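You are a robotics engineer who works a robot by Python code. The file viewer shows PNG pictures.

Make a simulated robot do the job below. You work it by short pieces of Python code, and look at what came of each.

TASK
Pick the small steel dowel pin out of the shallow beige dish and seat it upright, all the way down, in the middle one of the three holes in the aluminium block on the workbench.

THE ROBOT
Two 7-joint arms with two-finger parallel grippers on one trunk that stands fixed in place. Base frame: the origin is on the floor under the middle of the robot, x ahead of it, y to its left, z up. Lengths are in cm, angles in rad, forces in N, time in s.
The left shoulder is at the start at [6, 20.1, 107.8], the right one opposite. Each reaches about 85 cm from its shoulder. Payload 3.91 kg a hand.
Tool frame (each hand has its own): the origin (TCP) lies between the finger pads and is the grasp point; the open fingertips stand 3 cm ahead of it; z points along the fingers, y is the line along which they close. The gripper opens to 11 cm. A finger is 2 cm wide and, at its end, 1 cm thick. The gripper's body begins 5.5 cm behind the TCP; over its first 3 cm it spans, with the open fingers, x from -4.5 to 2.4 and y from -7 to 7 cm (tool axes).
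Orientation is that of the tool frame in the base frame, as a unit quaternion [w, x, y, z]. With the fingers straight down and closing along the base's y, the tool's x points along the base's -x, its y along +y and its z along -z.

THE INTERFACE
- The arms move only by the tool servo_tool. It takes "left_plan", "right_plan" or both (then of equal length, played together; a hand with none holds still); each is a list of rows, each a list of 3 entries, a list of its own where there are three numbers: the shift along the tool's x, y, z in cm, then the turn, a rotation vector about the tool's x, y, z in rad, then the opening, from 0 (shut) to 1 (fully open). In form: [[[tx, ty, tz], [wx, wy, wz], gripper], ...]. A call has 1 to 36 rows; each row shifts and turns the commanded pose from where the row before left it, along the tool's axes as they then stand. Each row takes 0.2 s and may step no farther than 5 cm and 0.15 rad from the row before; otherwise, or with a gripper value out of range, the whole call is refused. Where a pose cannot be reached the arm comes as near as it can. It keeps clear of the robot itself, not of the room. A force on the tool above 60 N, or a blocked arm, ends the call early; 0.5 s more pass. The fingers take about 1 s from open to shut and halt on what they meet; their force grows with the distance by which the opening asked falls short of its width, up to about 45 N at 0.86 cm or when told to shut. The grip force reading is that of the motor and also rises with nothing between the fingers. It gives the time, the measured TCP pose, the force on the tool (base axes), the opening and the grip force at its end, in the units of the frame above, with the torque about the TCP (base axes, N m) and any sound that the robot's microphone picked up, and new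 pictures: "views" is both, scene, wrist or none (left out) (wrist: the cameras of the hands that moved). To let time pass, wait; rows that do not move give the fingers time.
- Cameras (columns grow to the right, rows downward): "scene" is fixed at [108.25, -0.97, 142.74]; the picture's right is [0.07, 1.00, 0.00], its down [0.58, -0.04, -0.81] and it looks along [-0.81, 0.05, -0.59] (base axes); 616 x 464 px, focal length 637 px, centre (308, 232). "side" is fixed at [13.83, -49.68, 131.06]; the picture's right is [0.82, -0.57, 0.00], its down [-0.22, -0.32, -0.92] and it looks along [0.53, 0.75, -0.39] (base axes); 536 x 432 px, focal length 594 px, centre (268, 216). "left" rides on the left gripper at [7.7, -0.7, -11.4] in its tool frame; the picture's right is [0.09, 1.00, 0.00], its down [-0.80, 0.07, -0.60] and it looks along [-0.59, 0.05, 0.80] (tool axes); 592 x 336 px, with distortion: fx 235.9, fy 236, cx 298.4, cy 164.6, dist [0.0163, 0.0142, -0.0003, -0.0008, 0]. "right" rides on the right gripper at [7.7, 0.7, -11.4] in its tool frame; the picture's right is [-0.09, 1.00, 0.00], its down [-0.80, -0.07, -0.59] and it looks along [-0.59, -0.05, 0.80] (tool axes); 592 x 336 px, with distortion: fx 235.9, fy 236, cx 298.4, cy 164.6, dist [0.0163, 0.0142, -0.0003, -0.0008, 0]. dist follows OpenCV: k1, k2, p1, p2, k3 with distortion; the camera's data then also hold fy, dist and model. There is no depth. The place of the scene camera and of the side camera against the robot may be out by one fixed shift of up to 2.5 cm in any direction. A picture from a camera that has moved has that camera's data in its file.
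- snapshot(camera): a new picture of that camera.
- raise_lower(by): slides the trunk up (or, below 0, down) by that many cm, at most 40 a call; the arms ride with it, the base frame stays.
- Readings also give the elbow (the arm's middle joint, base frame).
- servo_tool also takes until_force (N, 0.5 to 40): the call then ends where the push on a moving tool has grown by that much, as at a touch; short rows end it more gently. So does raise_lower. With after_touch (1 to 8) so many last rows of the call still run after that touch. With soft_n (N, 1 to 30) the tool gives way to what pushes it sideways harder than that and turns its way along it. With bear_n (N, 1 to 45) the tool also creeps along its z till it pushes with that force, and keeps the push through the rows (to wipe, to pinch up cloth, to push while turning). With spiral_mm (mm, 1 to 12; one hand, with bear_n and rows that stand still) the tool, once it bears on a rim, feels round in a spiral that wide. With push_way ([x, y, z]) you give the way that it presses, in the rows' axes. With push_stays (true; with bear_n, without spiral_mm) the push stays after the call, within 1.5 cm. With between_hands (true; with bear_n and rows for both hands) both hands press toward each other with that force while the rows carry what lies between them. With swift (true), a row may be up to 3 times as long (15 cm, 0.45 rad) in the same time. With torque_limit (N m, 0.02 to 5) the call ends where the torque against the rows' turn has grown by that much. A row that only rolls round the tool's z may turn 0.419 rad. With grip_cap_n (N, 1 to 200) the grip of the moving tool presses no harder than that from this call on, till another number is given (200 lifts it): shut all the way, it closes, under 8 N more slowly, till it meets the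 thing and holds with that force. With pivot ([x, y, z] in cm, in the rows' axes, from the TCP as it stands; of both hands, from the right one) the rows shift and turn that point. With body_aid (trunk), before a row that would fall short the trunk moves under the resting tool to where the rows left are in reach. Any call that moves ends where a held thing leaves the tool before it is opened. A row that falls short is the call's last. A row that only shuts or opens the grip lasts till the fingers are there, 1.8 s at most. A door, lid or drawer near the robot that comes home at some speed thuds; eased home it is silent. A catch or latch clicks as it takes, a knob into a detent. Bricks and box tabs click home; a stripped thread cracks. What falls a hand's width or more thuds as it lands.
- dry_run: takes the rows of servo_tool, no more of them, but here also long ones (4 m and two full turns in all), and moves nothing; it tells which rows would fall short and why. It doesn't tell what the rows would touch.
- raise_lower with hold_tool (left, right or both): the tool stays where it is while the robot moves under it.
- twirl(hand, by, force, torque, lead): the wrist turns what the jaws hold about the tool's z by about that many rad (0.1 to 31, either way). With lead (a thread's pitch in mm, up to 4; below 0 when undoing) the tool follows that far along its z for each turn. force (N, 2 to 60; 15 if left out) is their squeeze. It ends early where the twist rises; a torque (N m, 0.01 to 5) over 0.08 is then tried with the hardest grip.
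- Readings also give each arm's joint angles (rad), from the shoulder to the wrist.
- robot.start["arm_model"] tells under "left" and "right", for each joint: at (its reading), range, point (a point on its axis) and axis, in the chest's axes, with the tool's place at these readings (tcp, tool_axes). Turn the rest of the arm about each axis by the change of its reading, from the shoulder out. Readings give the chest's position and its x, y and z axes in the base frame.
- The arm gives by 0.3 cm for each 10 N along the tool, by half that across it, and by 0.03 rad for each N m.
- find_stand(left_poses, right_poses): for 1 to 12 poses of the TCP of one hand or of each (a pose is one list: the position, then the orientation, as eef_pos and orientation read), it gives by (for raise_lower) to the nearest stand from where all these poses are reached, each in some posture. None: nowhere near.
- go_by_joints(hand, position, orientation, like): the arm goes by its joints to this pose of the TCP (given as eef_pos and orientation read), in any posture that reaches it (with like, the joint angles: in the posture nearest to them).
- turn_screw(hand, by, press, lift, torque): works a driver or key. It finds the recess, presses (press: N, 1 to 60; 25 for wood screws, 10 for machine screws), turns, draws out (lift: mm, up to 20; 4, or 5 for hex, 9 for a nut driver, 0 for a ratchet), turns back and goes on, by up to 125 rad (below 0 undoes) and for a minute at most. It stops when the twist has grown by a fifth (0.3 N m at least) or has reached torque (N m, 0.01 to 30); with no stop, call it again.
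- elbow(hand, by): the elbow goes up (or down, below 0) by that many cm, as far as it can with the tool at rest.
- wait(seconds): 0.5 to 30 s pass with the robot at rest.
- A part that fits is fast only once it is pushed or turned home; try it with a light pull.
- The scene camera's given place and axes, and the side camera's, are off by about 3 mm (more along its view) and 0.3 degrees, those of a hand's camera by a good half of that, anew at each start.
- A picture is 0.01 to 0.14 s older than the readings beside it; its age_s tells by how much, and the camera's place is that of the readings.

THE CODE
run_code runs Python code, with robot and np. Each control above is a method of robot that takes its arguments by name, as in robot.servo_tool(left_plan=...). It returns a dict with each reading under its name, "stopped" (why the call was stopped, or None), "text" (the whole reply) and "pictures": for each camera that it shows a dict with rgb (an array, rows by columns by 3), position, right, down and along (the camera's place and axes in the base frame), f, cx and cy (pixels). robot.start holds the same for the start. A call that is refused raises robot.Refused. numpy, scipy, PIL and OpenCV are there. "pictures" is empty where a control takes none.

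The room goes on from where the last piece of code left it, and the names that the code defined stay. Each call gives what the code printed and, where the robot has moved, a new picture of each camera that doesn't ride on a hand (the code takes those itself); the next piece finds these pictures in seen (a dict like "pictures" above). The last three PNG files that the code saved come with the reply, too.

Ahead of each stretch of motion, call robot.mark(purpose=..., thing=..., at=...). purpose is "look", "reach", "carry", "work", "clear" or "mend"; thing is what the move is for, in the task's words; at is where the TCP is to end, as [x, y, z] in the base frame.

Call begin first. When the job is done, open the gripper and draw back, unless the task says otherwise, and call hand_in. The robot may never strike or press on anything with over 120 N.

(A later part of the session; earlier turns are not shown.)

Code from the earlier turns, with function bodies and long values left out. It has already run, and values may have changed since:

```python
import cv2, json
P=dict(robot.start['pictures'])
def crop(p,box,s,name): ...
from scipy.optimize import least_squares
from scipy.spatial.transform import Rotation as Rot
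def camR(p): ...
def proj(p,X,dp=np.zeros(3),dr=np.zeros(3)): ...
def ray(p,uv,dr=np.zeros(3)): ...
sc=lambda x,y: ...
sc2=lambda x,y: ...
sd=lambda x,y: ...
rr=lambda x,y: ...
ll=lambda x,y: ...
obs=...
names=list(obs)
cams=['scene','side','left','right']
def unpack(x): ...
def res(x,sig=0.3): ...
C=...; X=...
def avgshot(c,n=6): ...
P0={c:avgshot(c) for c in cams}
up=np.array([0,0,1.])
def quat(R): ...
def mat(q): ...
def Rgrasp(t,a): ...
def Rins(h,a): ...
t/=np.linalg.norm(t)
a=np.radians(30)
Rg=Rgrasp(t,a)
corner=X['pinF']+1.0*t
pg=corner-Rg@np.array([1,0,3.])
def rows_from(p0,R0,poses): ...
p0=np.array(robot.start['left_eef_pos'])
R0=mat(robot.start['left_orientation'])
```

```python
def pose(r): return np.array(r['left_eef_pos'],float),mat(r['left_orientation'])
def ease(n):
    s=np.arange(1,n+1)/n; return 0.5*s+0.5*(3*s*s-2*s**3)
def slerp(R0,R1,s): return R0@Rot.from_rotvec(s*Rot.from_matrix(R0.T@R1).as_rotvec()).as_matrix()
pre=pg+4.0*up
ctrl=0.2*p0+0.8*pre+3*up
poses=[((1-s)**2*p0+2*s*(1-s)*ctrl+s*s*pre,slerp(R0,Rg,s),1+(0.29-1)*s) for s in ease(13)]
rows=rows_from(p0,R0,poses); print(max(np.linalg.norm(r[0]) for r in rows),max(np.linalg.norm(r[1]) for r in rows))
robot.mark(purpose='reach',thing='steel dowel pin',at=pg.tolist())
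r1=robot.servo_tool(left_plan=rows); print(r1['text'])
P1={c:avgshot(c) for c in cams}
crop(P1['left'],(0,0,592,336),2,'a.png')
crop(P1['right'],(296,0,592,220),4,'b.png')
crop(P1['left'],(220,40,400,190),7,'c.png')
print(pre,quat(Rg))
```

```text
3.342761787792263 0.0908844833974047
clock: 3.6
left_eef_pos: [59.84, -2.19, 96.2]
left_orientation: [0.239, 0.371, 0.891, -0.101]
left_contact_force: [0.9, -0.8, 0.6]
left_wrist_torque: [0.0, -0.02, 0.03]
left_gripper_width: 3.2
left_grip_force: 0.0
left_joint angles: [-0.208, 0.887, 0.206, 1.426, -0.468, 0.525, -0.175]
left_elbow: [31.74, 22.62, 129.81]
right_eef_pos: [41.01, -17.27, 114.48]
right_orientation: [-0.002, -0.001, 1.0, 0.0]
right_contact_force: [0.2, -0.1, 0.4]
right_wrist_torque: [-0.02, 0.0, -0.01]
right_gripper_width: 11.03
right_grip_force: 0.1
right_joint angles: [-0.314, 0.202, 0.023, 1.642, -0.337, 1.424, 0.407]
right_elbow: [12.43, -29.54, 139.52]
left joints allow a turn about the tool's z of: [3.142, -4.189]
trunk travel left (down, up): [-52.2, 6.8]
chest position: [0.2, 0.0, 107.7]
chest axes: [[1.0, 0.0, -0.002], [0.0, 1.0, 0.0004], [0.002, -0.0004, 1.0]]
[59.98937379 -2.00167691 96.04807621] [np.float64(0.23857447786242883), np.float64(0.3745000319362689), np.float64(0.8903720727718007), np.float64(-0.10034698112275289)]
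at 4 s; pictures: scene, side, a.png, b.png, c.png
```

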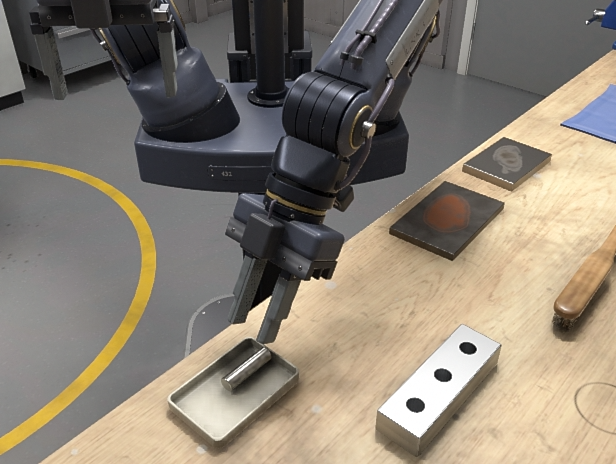

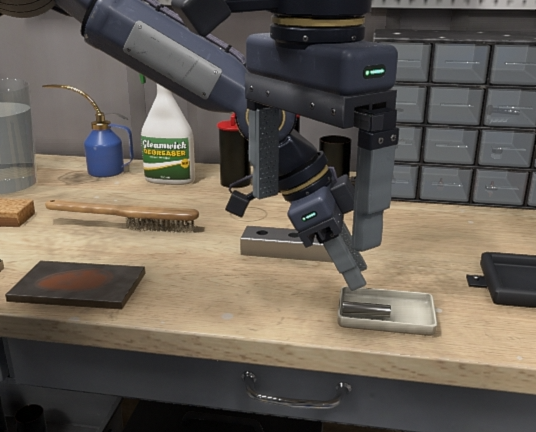

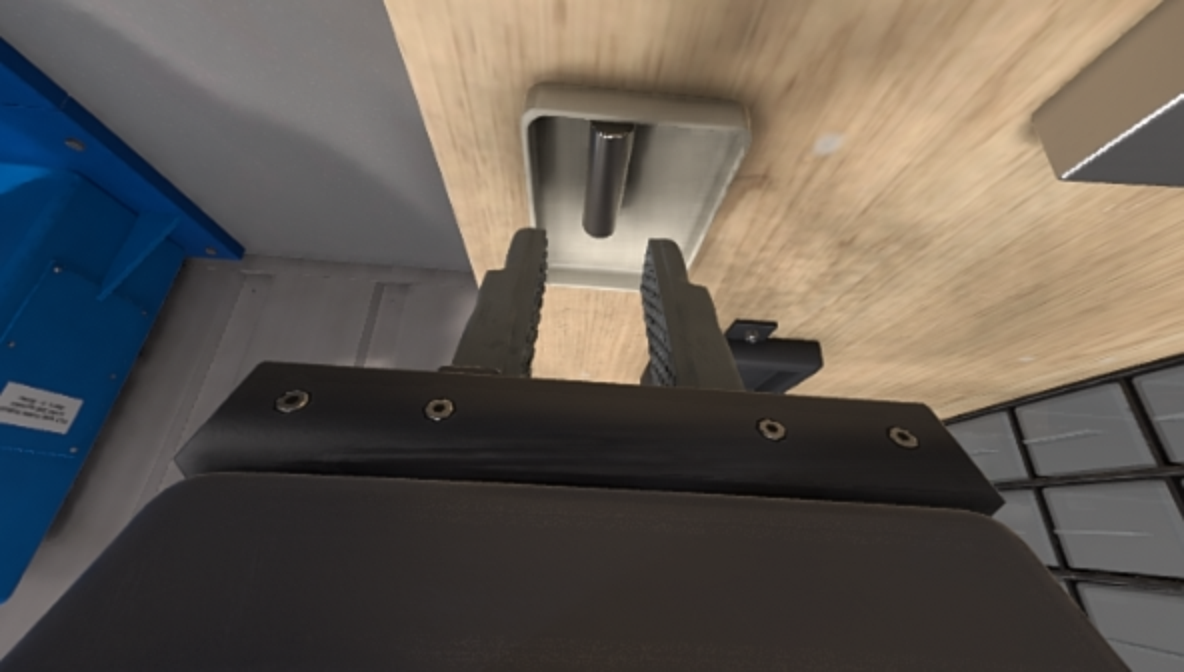

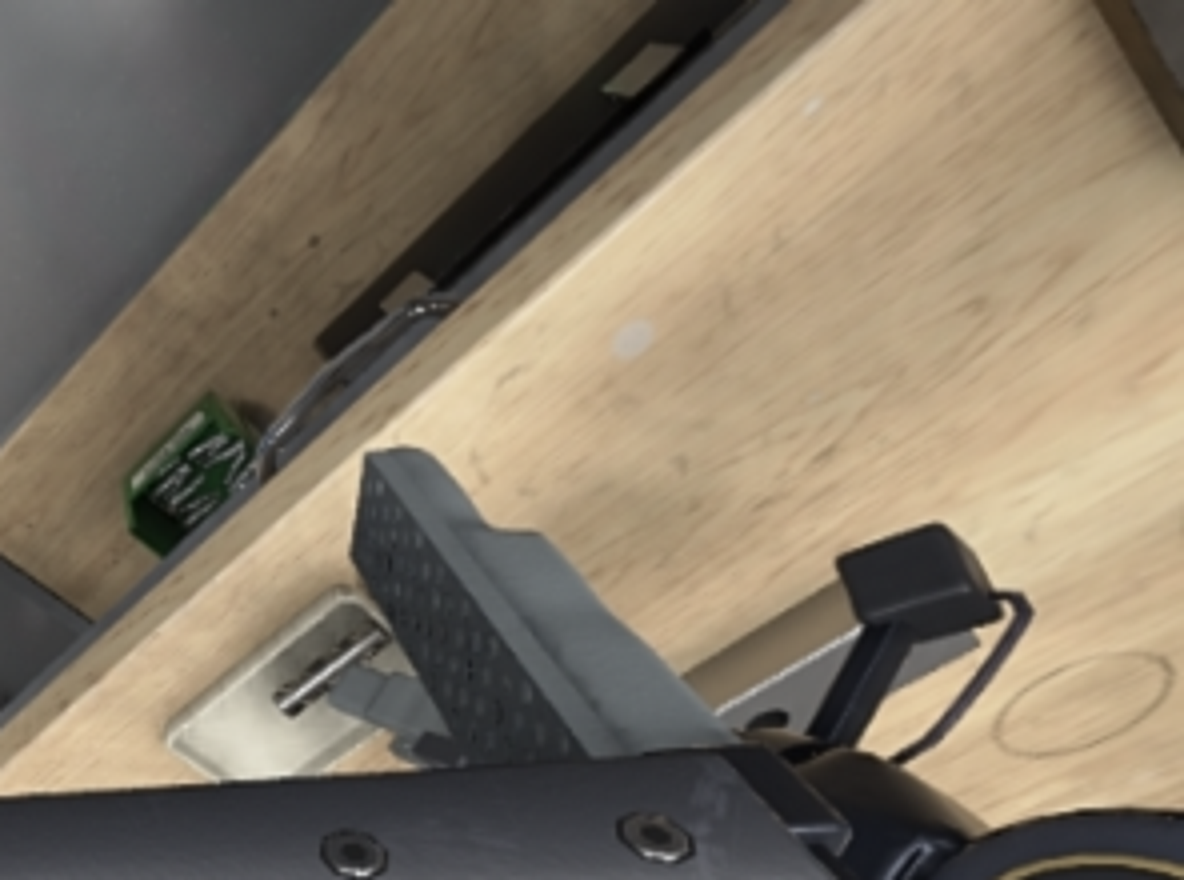

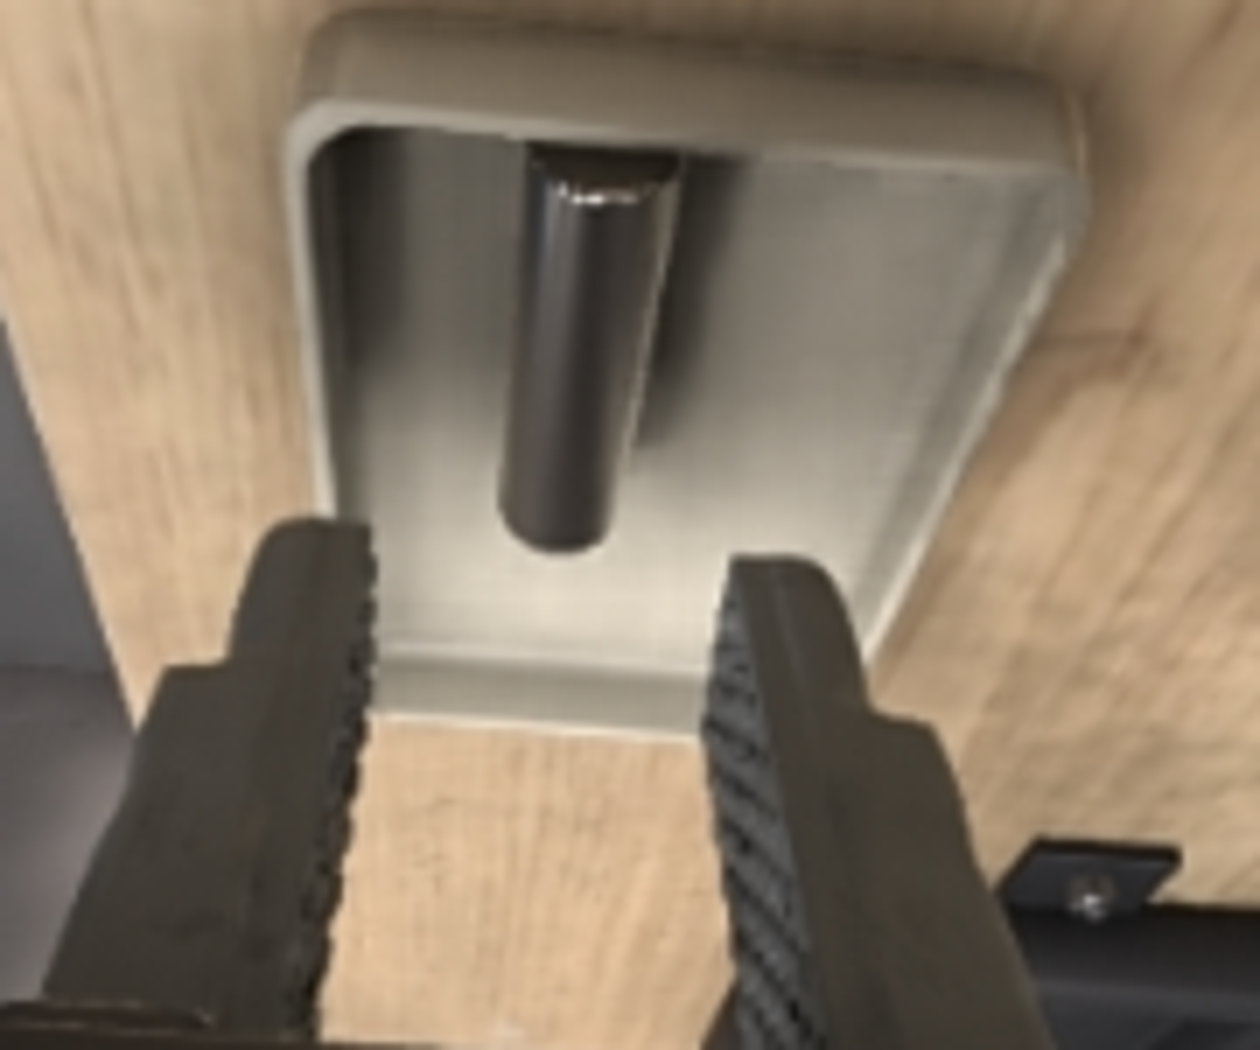

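```python
from PIL import ImageDraw
def fingers(p,R,w):
    L=[]
    for s in (-1,1):
        for yy in (w/2,w/2+1):
            L.append(np.array([p+R@np.array([x,s*yy,z]) for x,z in [(1,0.5),(1,3),(-1,3),(-1,0.5)]]))
        for x in (1,-1): L.append(np.array([p+R@np.array([x,s*yy,3]) for yy in (w/2,w/2+1)]))
    return L
def circle(c,n,r,N=48):
    n=n/np.linalg.norm(n); e=np.cross(n,[0.3,0.1,0.9]); e/=np.linalg.norm(e); f=np.cross(n,e)
    th=np.linspace(0,2*np.pi,N); return c+r*(np.outer(np.cos(th),e)+np.outer(np.sin(th),f))
def over(p,box,s,name,lines,cal=(np.zeros(3),np.zeros(3))):
    im=crop(p,box,s,name); d=ImageDraw.Draw(im)
    for L in lines:
        uv=(proj(p,L,*cal)-box[:2])*s; d.line([tuple(x) for x in uv],fill=(255,0,0),width=1)
    im.save(name)
p1,R1=pose(r1)
L=fingers(p1,R1,3.2)+[circle(X['pinN'],t,.75),circle(X['pinF'],t,.75)]+[circle(X['S2'],up,.5),np.array([X['A'],X['D'],X['Db'],X['D'],X['C']])]
over(P1['left'],(220,0,592,190),4,'a.png',L)
over(P1['scene'],(205,290,305,400),11,'b.png',L,C['scene'])
over(P1['side'],(320,255,410,335),14,'c.png',L,C['side'])
print({a:b for a,b in P1['left'].items() if a!='rgb'}, R1.T@(P1['left']['position']-p1))
```

```text
{'position': array([ 50.69,   6.07, 102.24]), 'right': array([ 0.6539,  0.7551, -0.047 ]), 'down': array([ 0.3304, -0.2291,  0.9156]), 'along': array([ 0.6806, -0.6142, -0.3993]), 'f': 235.9, 'cx': 298.4, 'cy': 164.6, 'fy': 236.0, 'dist': array([ 0.0163,  0.0142, -0.0003, -0.0008,  0.    ]), 'model': 'radial', 'age_s': 0.023} [  7.62110584  -0.699687   -11.39565197]
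at 4 s; pictures: a.png, b.png, c.png
```

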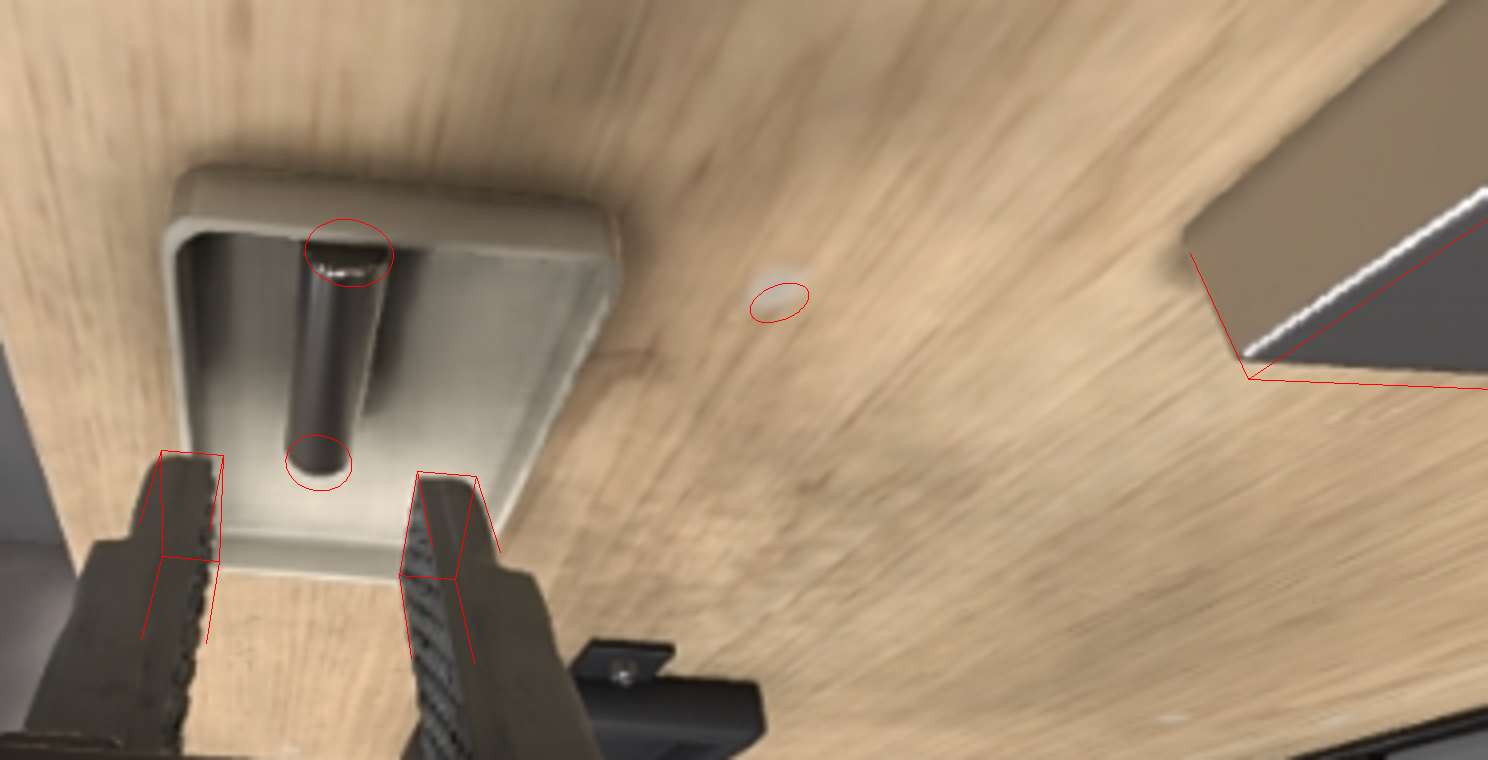

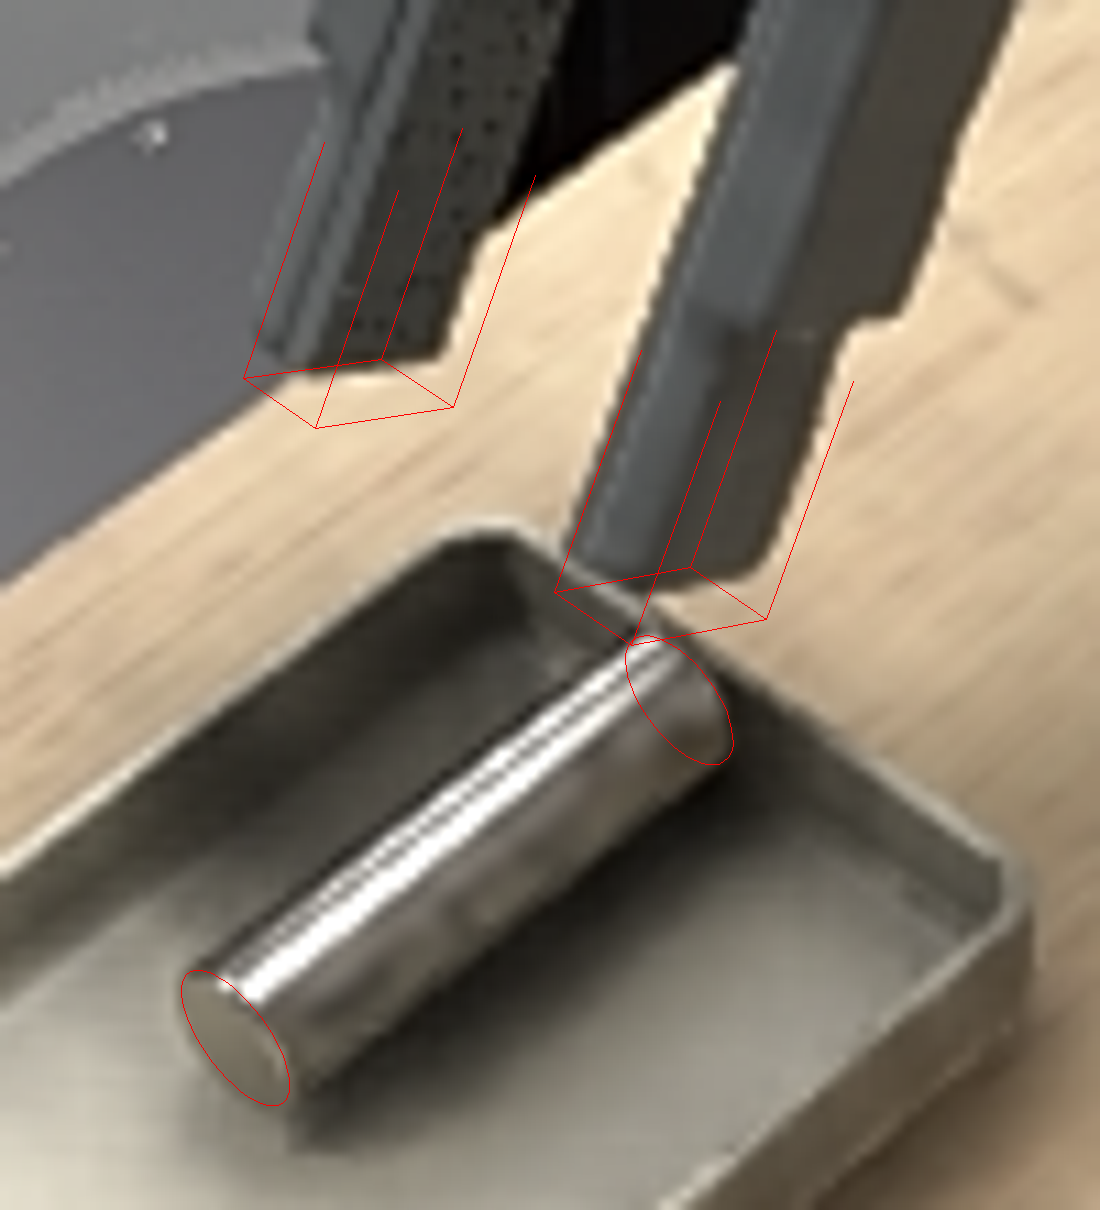

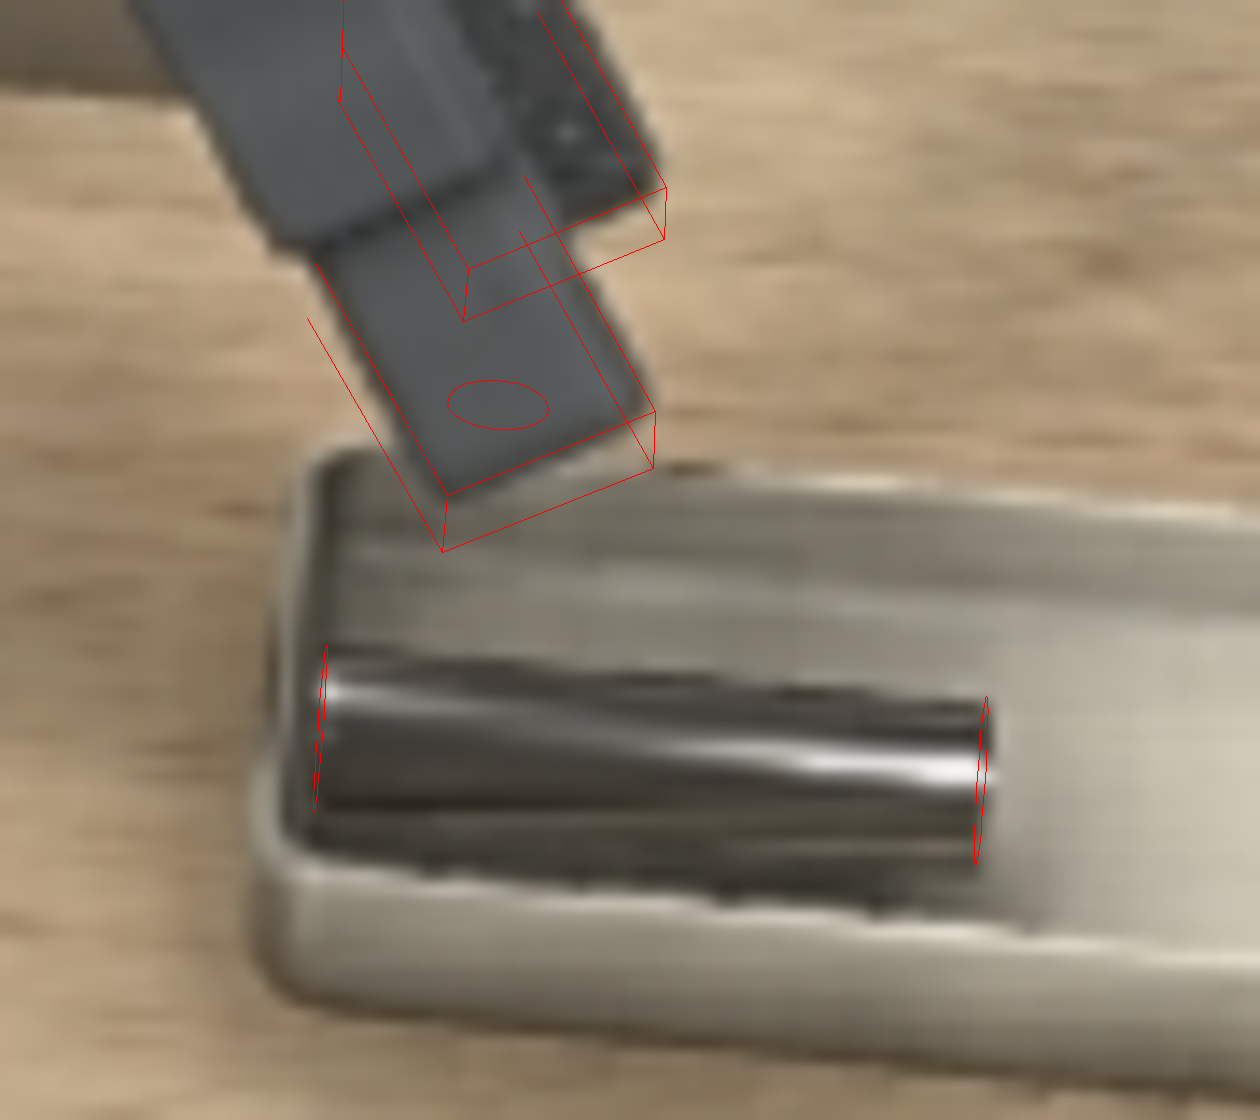

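```python
V={'scene':('scene',P['scene']),'side':('side',P['side']),'left':('left',P['left']),'right':('right',P['right']),'l1':('left',P1['left'])}
O={n:dict(o) for n,o in obs.items() if n[0] not in 'pd'}
l4=lambda x,y:(x/4+220,y/4); l7=lambda x,y:(x/7+220,y/7+40); s11=lambda x,y:(x/11+205,y/11+290); d14=lambda x,y:(x/14+320,y/14+255)
s14=lambda x,y:(x/14+210,y/14+330); d16=lambda x,y:(x/16+330,y/16+280)
O['S2']['l1']=l4(778,286); O['Db']['l1']=l4(1183,240); O['D']['l1']=l4(1244,355)
FP=[('l1',(1,-1),l7(370,524)),('l1',(1,1),l7(732,556)),('scene',(1,-1),s11(441,357)),('scene',(-1,-1),s11(305,376)),('scene',(-1,1),s11(560,545)),('side',(-1,-1),d14(652,395)),('side',(-1,1),d14(664,170))]
SIL=[('l1',l7(527,150)),('l1',l7(499,490)),('l1',l7(683,160)),('l1',l7(612,500)),('scene',s14(200,660)),('scene',s14(700,270)),('scene',s14(350,808)),('scene',s14(800,435)),('side',d16(260,340)),('side',d16(940,398)),('side',d16(930,598))]
ON=list(O); VN=list(V)
def unpack2(x):
    sh=x[:3]; Cc={}
    for j,v in enumerate(VN):
        i=cams.index(V[v][0]); dp=x[3+6*i:6+6*i]; dr=x[6+6*i:9+6*i]; e=x[27+6*j:33+6*j]
        Cc[v]=(dp+sh,dr) if i<2 else (camR(V[v][1]).T@dp+e[:3],dr+e[3:])
    k=27+6*len(VN)
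    return Cc,x[k:k+6],x[k+6:k+12],dict(zip(ON,x[k+12:].reshape(-1,3)))
def res2(x):
    Cc,pin,fg,XX=unpack2(x); r=[x[:3]/1.5]
    for i,c in enumerate(cams): r+= [x[3+6*i:6+6*i]/(0.35 if i<2 else 0.15), x[6+6*i:9+6*i]/(0.005 if i<2 else 0.004)]
    r.append((x[27:27+6*len(VN)].reshape(-1,6)/[.05,.05,.05,.002,.002,.002]).ravel())
    for n in ON:
        for v,uv in O[n].items(): r.append((proj(V[v][1],XX[n],*Cc[v])[0]-uv)/0.5)
    r.append(fg/[.05,.05,.05,.05,.07,.1])
    for v,(sx,sy),uv in FP:
        r.append((proj(V[v][1],p1+fg[:3]+R1@np.array([sx*(1+fg[3]),sy*(1.6+fg[4]),3+fg[5]]),*Cc[v])[0]-uv)/0.7)
    c=pin[:3]; u=np.array([np.cos(pin[3]),np.sin(pin[3]),0]); rad,Ln=pin[4:]
    for v,uv in SIL:
        d=ray(V[v][1],uv,Cc[v][1]); o=V[v][1]['position']+Cc[v][0]; n=np.cross(d,u); n/=np.linalg.norm(n)
        r.append([(abs((c-o)@n)-rad)/0.04])
    for v,Xp,uv in [('scene',c+u*Ln/2,s14(232,768)),('side',c+u*Ln/2,d16(970,502)),('side',c-u*Ln/2,d16(200,435)),('l1',c+u*Ln/2+up*rad,l7(556,553)),('l1',c-u*Ln/2+up*rad,l7(603,203))]:
        r.append((proj(V[v][1],Xp,*Cc[v])[0]-uv)/0.7)
    r.append([(XX['S'][2]-XX['S2'][2])/.03,(XX['S'][2]-XX['S3'][2])/.03,(XX['H1'][2]-XX['H3'][2])/.03])
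    return np.concatenate(r)
x0=np.r_[np.zeros(27+6*len(VN)),[61.8,-3.8,89.3,-0.79,.75,5.9],np.zeros(6),np.concatenate([X[n] for n in ON])]
s2=least_squares(res2,x0); C2,pin,fg,X2=unpack2(s2.x); print(s2.cost,pin.round(3),fg.round(2))
for v in VN: print(v,C2[v][0].round(2),C2[v][1].round(4))
for n in ON: print(n,X2[n].round(2))
def hit(v,uv,z):
    d=ray(V[v][1],uv,C2[v][1]); o=V[v][1]['position']+C2[v][0]; return o+d*(z-o[2])/d[2]
t=np.array([np.cos(pin[3]),np.sin(pin[3]),0]); w=np.cross(up,t); F=pin[:3]-t*pin[5]/2
for z in (89.5,89.7,89.9):
    print(z,[np.round([(q-F)@t,(q-F)@w],2) for q in (hit('l1',l7(450,133),z),hit('scene',s14(950,368),z),hit('side',d16(185,300),z),hit('l1',l7(315,250),z),hit('scene',s14(300,283),z))])
```

```text
19.459366183400075 [61.895 -3.866 89.147 -0.789  0.76   5.898] [ 0.   -0.    0.02 -0.    0.1  -0.07]
scene [ 0.43  0.56 -1.85] [0.0019 0.     0.0002]
side [ 0.48  0.11 -1.72] [ 0.0014 -0.0022 -0.0008]
left [ 0.05  0.06 -0.12] [-0.0008 -0.0039 -0.0019]
right [-0.06 -0.09 -0.05] [-0.0021  0.0032  0.0008]
l1 [ 0.08 -0.03 -0.07] [-0.0007 -0.0035 -0.0021]
H1 [62.18 19.79 90.93]
H2 [65.66 16.24 90.92]
H3 [69.21 12.68 90.93]
A [58.45 20.16 90.82]
B [61.82 23.5  90.81]
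C [72.94 12.3  90.82]
D [69.57  8.94 90.83]
Ab [58.38 20.11 88.12]
Db [69.66  8.84 88.17]
S [47.54  6.52 87.94]
S2 [66.71  3.27 87.94]
S3 [70.78 -8.19 87.95]
PL [43.81 23.16 89.09]
89.5 [array([-0.23, -1.5 ]), array([-0.3,  1.5]), array([-0.32,  1.41]), array([ 1.43, -2.86]), array([ 2.41, -2.92])]
89.7 [array([-0.42, -1.49]), array([-0.17,  1.63]), array([-0.31,  1.07]), array([ 1.22, -2.83]), array([ 2.53, -2.77])]
89.9 [array([-0.6 , -1.48]), array([-0.04,  1.77]), array([-0.3 ,  0.73]), array([ 1.01, -2.8 ]), array([ 2.65, -2.62])]
at 4 s; pictures: none, as the robot has not moved
```

```python
Rg=Rgrasp(t,a); corner=F+0.8*t; corner[2]=88.53
pg=corner-Rg@np.array([1,0,2.96]); print(pg)
poses=[]
for s in (0.25,0.55,0.8,0.93,1.0):
    k=min(1,s/0.55); p=p1+(pg-p1)*np.array([k,k,s]); poses.append((p,slerp(R1,Rg,k),0.225))
robot.mark(purpose='reach',thing='steel dowel pin',at=pg.tolist())
r2=robot.servo_tool(left_plan=rows_from(p1,R1,poses),until_force=4); print(r2['stopped'],r2['text'][:420])
P2={c:avgshot(c) for c in cams}
def lcal(p): return (camR(p).T@s2.x[15:18],s2.x[18:21])
p2,R2=pose(r2)
L=fingers(p2,R2,r2['left_gripper_width']+.2)+[circle(F,t,.76),circle(F+5.9*t,t,.76)]
over(P2['left'],(220,70,400,200),7,'a.png',L,lcal(P2['left']))
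over(P2['scene'],(205,300,305,400),11,'b.png',L,C2['scene'])
over(P2['side'],(320,265,410,335),14,'c.png',L,C2['side'])
```

```text
[59.94913064 -1.90437454 91.5934352 ]
None clock: 6.0
left_eef_pos: [59.67, -1.84, 91.75]
left_orientation: [0.238, 0.376, 0.89, -0.102]
left_contact_force: [-0.1, -0.2, 0.3]
left_wrist_torque: [-0.03, 0.0, 0.02]
left_gripper_width: 2.49
left_grip_force: 0.0
left_joint angles: [-0.182, 0.958, 0.18, 1.449, -0.489, 0.428, -0.188]
left_elbow: [33.26, 21.89, 127.76]
right_eef_pos: [41.01, -17.27, 114.48]
right_orientation: [-0.002, -0.001, 1.0, 0.0]
right_contact
at 6 s; pictures: scene, side, a.png, b.png, c.png
```

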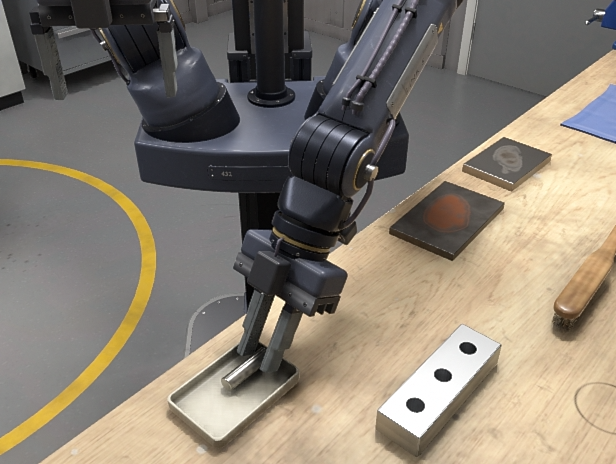

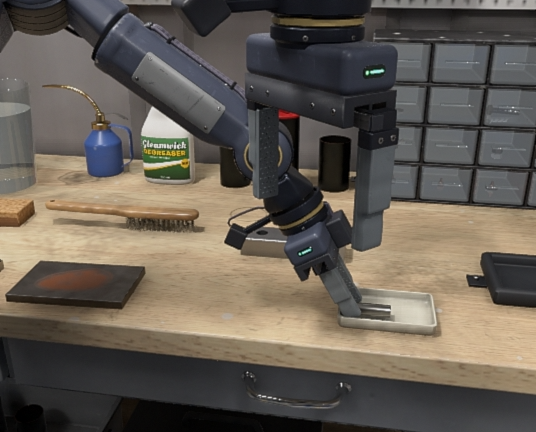

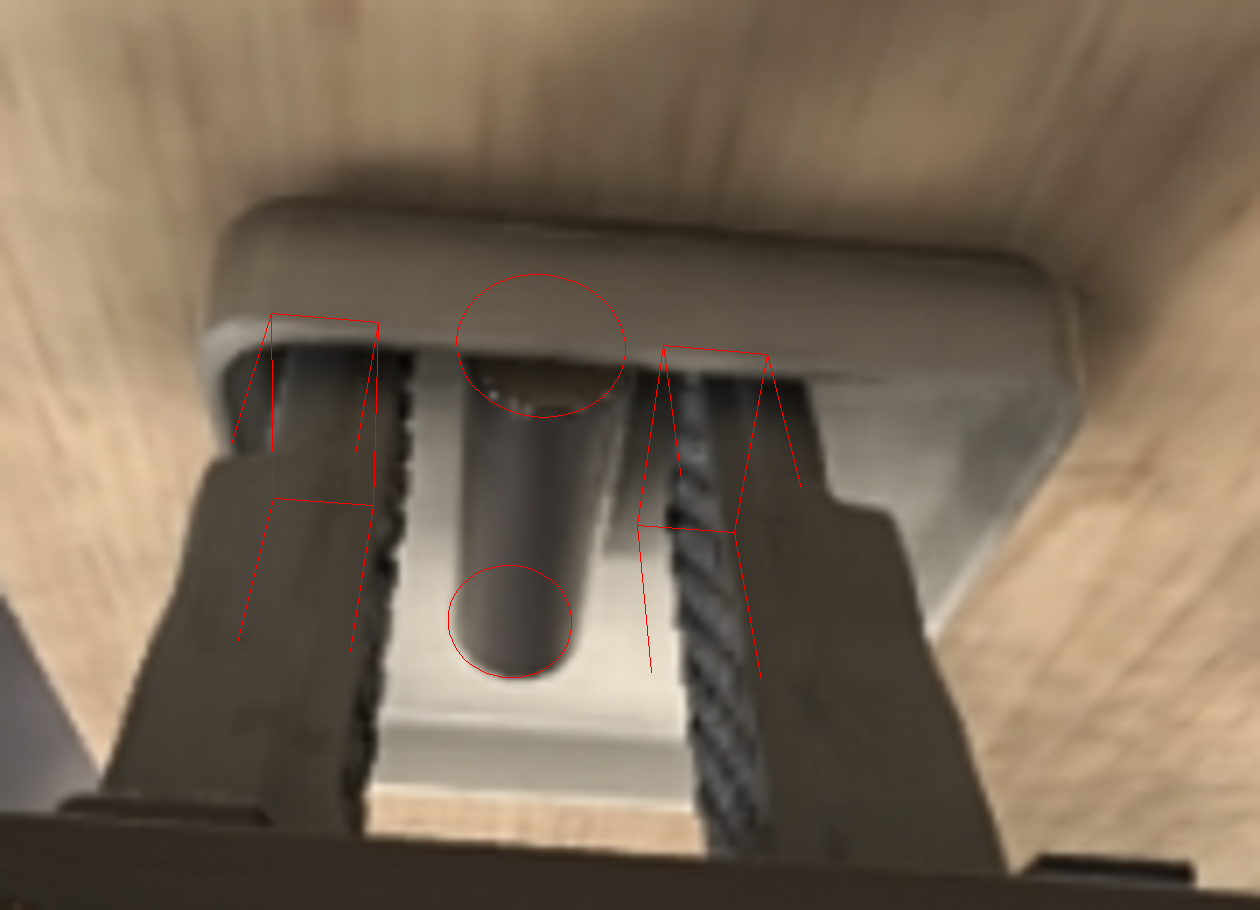

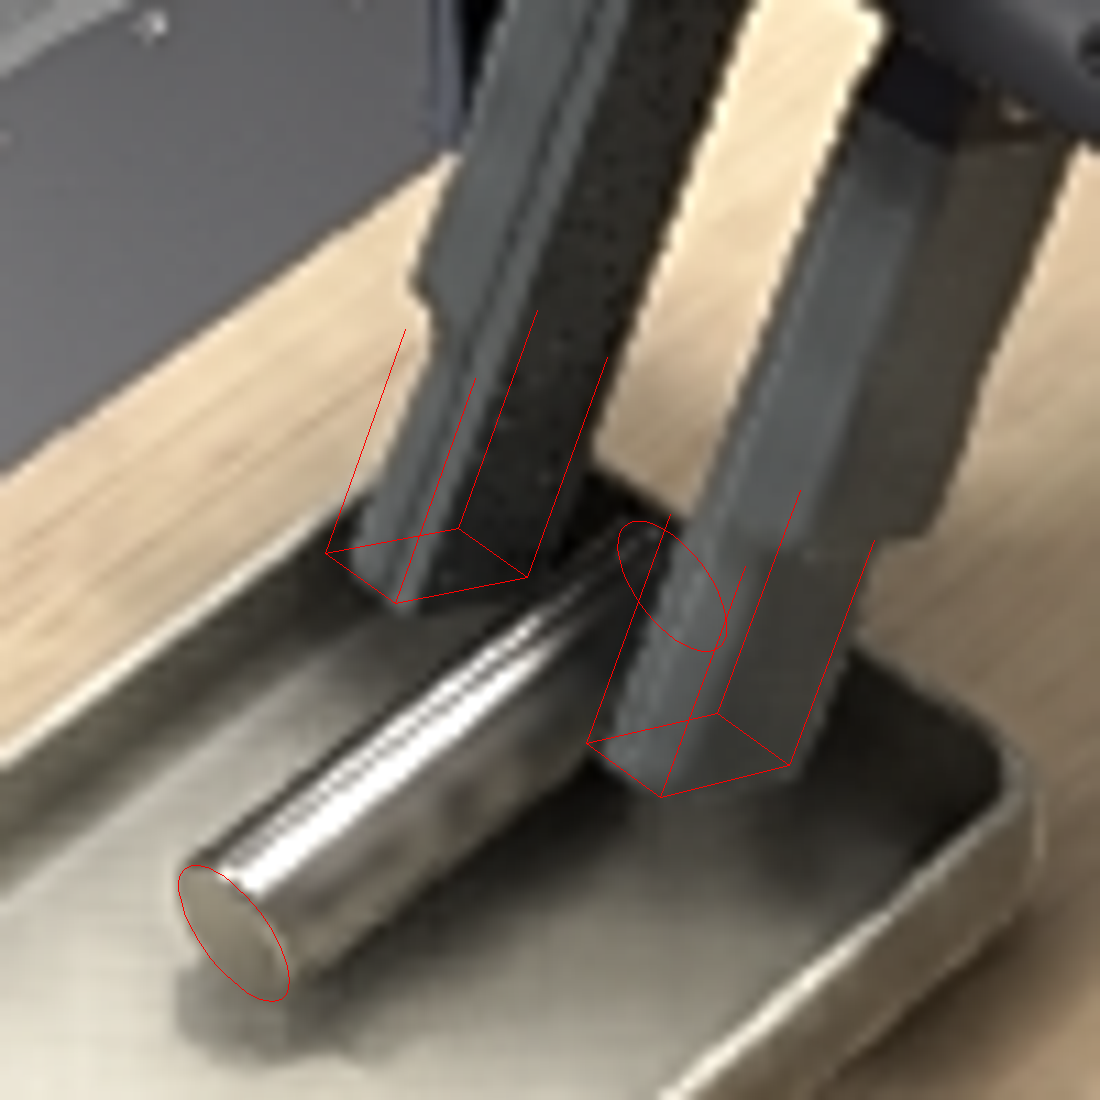

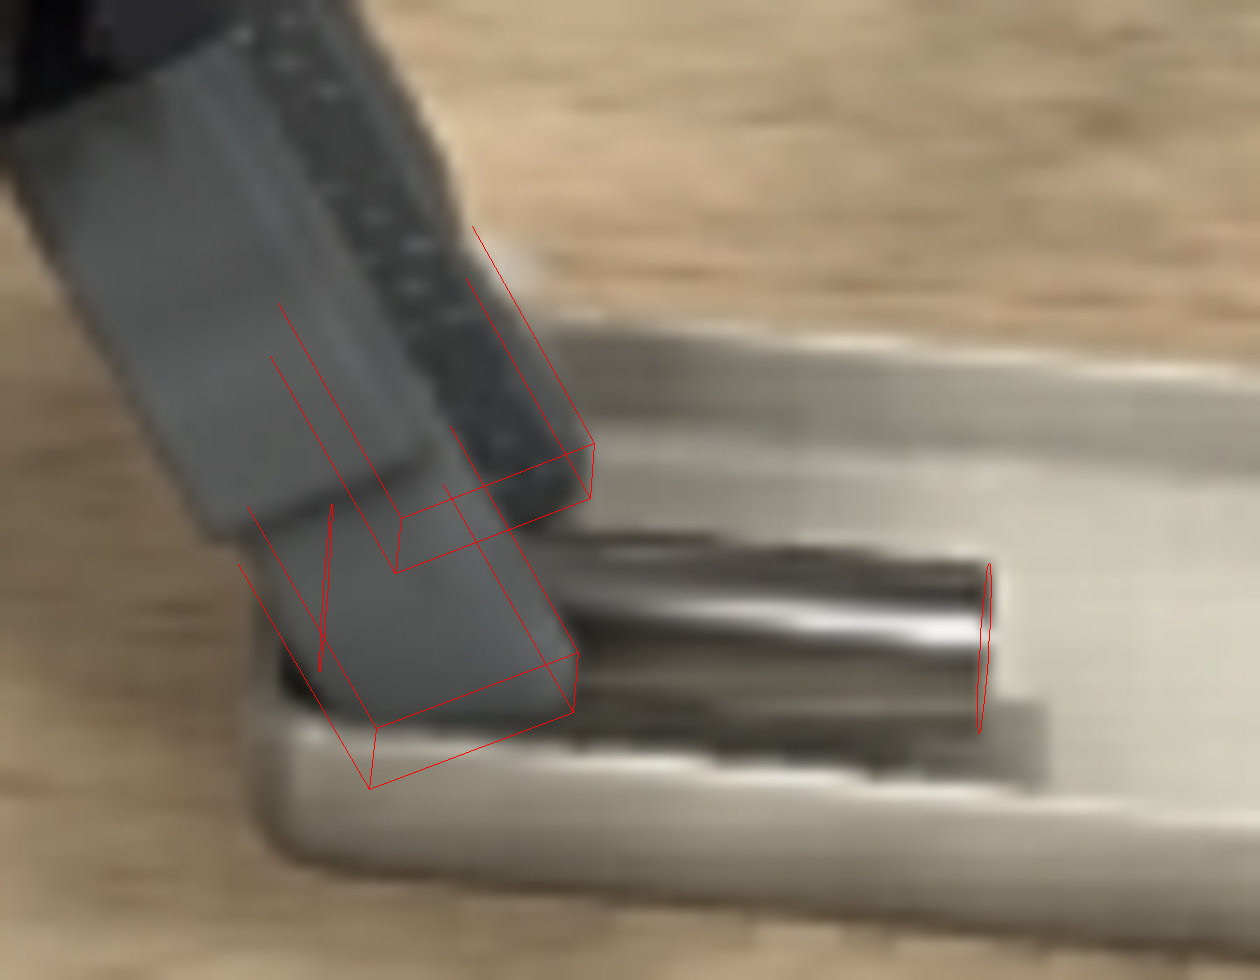

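```python
sn=robot.snapshot(camera='left'); print(sn['text'][:600]); print(sn.keys())
Rc=camR(P1['left'])@R1; print(Rc, camR(P['left'])@R0, camR(P2['left'])@R2)
for pp,p_,R_ in ((P['left'],p0,R0),(P1['left'],p1,R1),(P2['left'],p2,R2)):
    print(R_.T@(pp['position']-p_), pp['position']-R_@np.array([7.7,-.7,-11.4]), p_)
```

```text
taken
dict_keys(['stopped', 'text', 'taken', 'pictures'])
[[ 8.79840161e-02  9.96121844e-01  2.90391294e-04]
 [-8.01233072e-01  7.09433636e-02 -5.94131807e-01]
 [-5.91848273e-01  5.20414314e-02  8.04367647e-01]] [[ 8.69107833e-02  9.96216001e-01  4.42617842e-04]
 [-8.00594879e-01  7.01090181e-02 -5.95090385e-01]
 [-5.92869595e-01  5.13654139e-02  8.03658658e-01]] [[ 8.87969879e-02  9.96049453e-01 -7.62837428e-04]
 [-8.00722100e-01  7.09281631e-02 -5.94822086e-01]
 [-5.92418107e-01  5.34292304e-02  8.03857017e-01]]
[  7.80326442  -0.71       -11.62441674] [ 44.39718462  20.55       110.67462282] [ 44.5   20.56 110.45]
[  7.62110584  -0.699687   -11.39565197] [59.88987746 -2.23974086 96.23579634] [59.84 -2.19 96.2 ]
[  7.80058106  -0.46144576 -11.46655149] [59.75730737 -1.58744094 91.756717  ] [59.67 -1.84 91.75]
at 6 s; pictures: none, as the robot has not moved
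```

```python
d=0.17*t-0.17*up
robot.mark(purpose='reach',thing='steel dowel pin',at=(p2+d).tolist())
r3=robot.servo_tool(left_plan=[[(R2.T@d).tolist(),[0,0,0],0.225],[[0,0,0],[0,0,0],0.0],[[0,0,0],[0,0,0],0.0]]); print(r3['stopped'],r3['text'][:320])
P3={c:avgshot(c) for c in cams}
p3,R3=pose(r3); camoff=np.array([7.7,-.7,-11.4]); print(P3['left']['position']-R3@camoff)
L=fingers(p3,R3,r3['left_gripper_width']+.2)+[circle(F,t,.76),circle(F+5.9*t,t,.76)]
over(P3['left'],(220,70,400,200),7,'a.png',L,lcal(P3['left']))
over(P3['scene'],(205,300,305,400),11,'b.png',L,C2['scene'])
over(P3['side'],(320,265,410,335),14,'c.png',L,C2['side'])
```

```text
None clock: 7.1
left_eef_pos: [60.05, -1.76, 91.43]
left_orientation: [0.239, 0.376, 0.89, -0.098]
left_contact_force: [-0.2, -0.3, 2.7]
left_mean force: [-0.15, -0.11, 2.92]
left_wrist_torque: [-0.03, -0.01, 0.01]
left_gripper_width: 1.43
left_grip_force: 44.7
left_joint angles: [-0.187, 0.967, 0.173, 1.438, -0.492, 0.426,
[60.07379439 -1.64982739 91.577146  ]
at 7 s; pictures: scene, side, a.png, b.png, c.png
```

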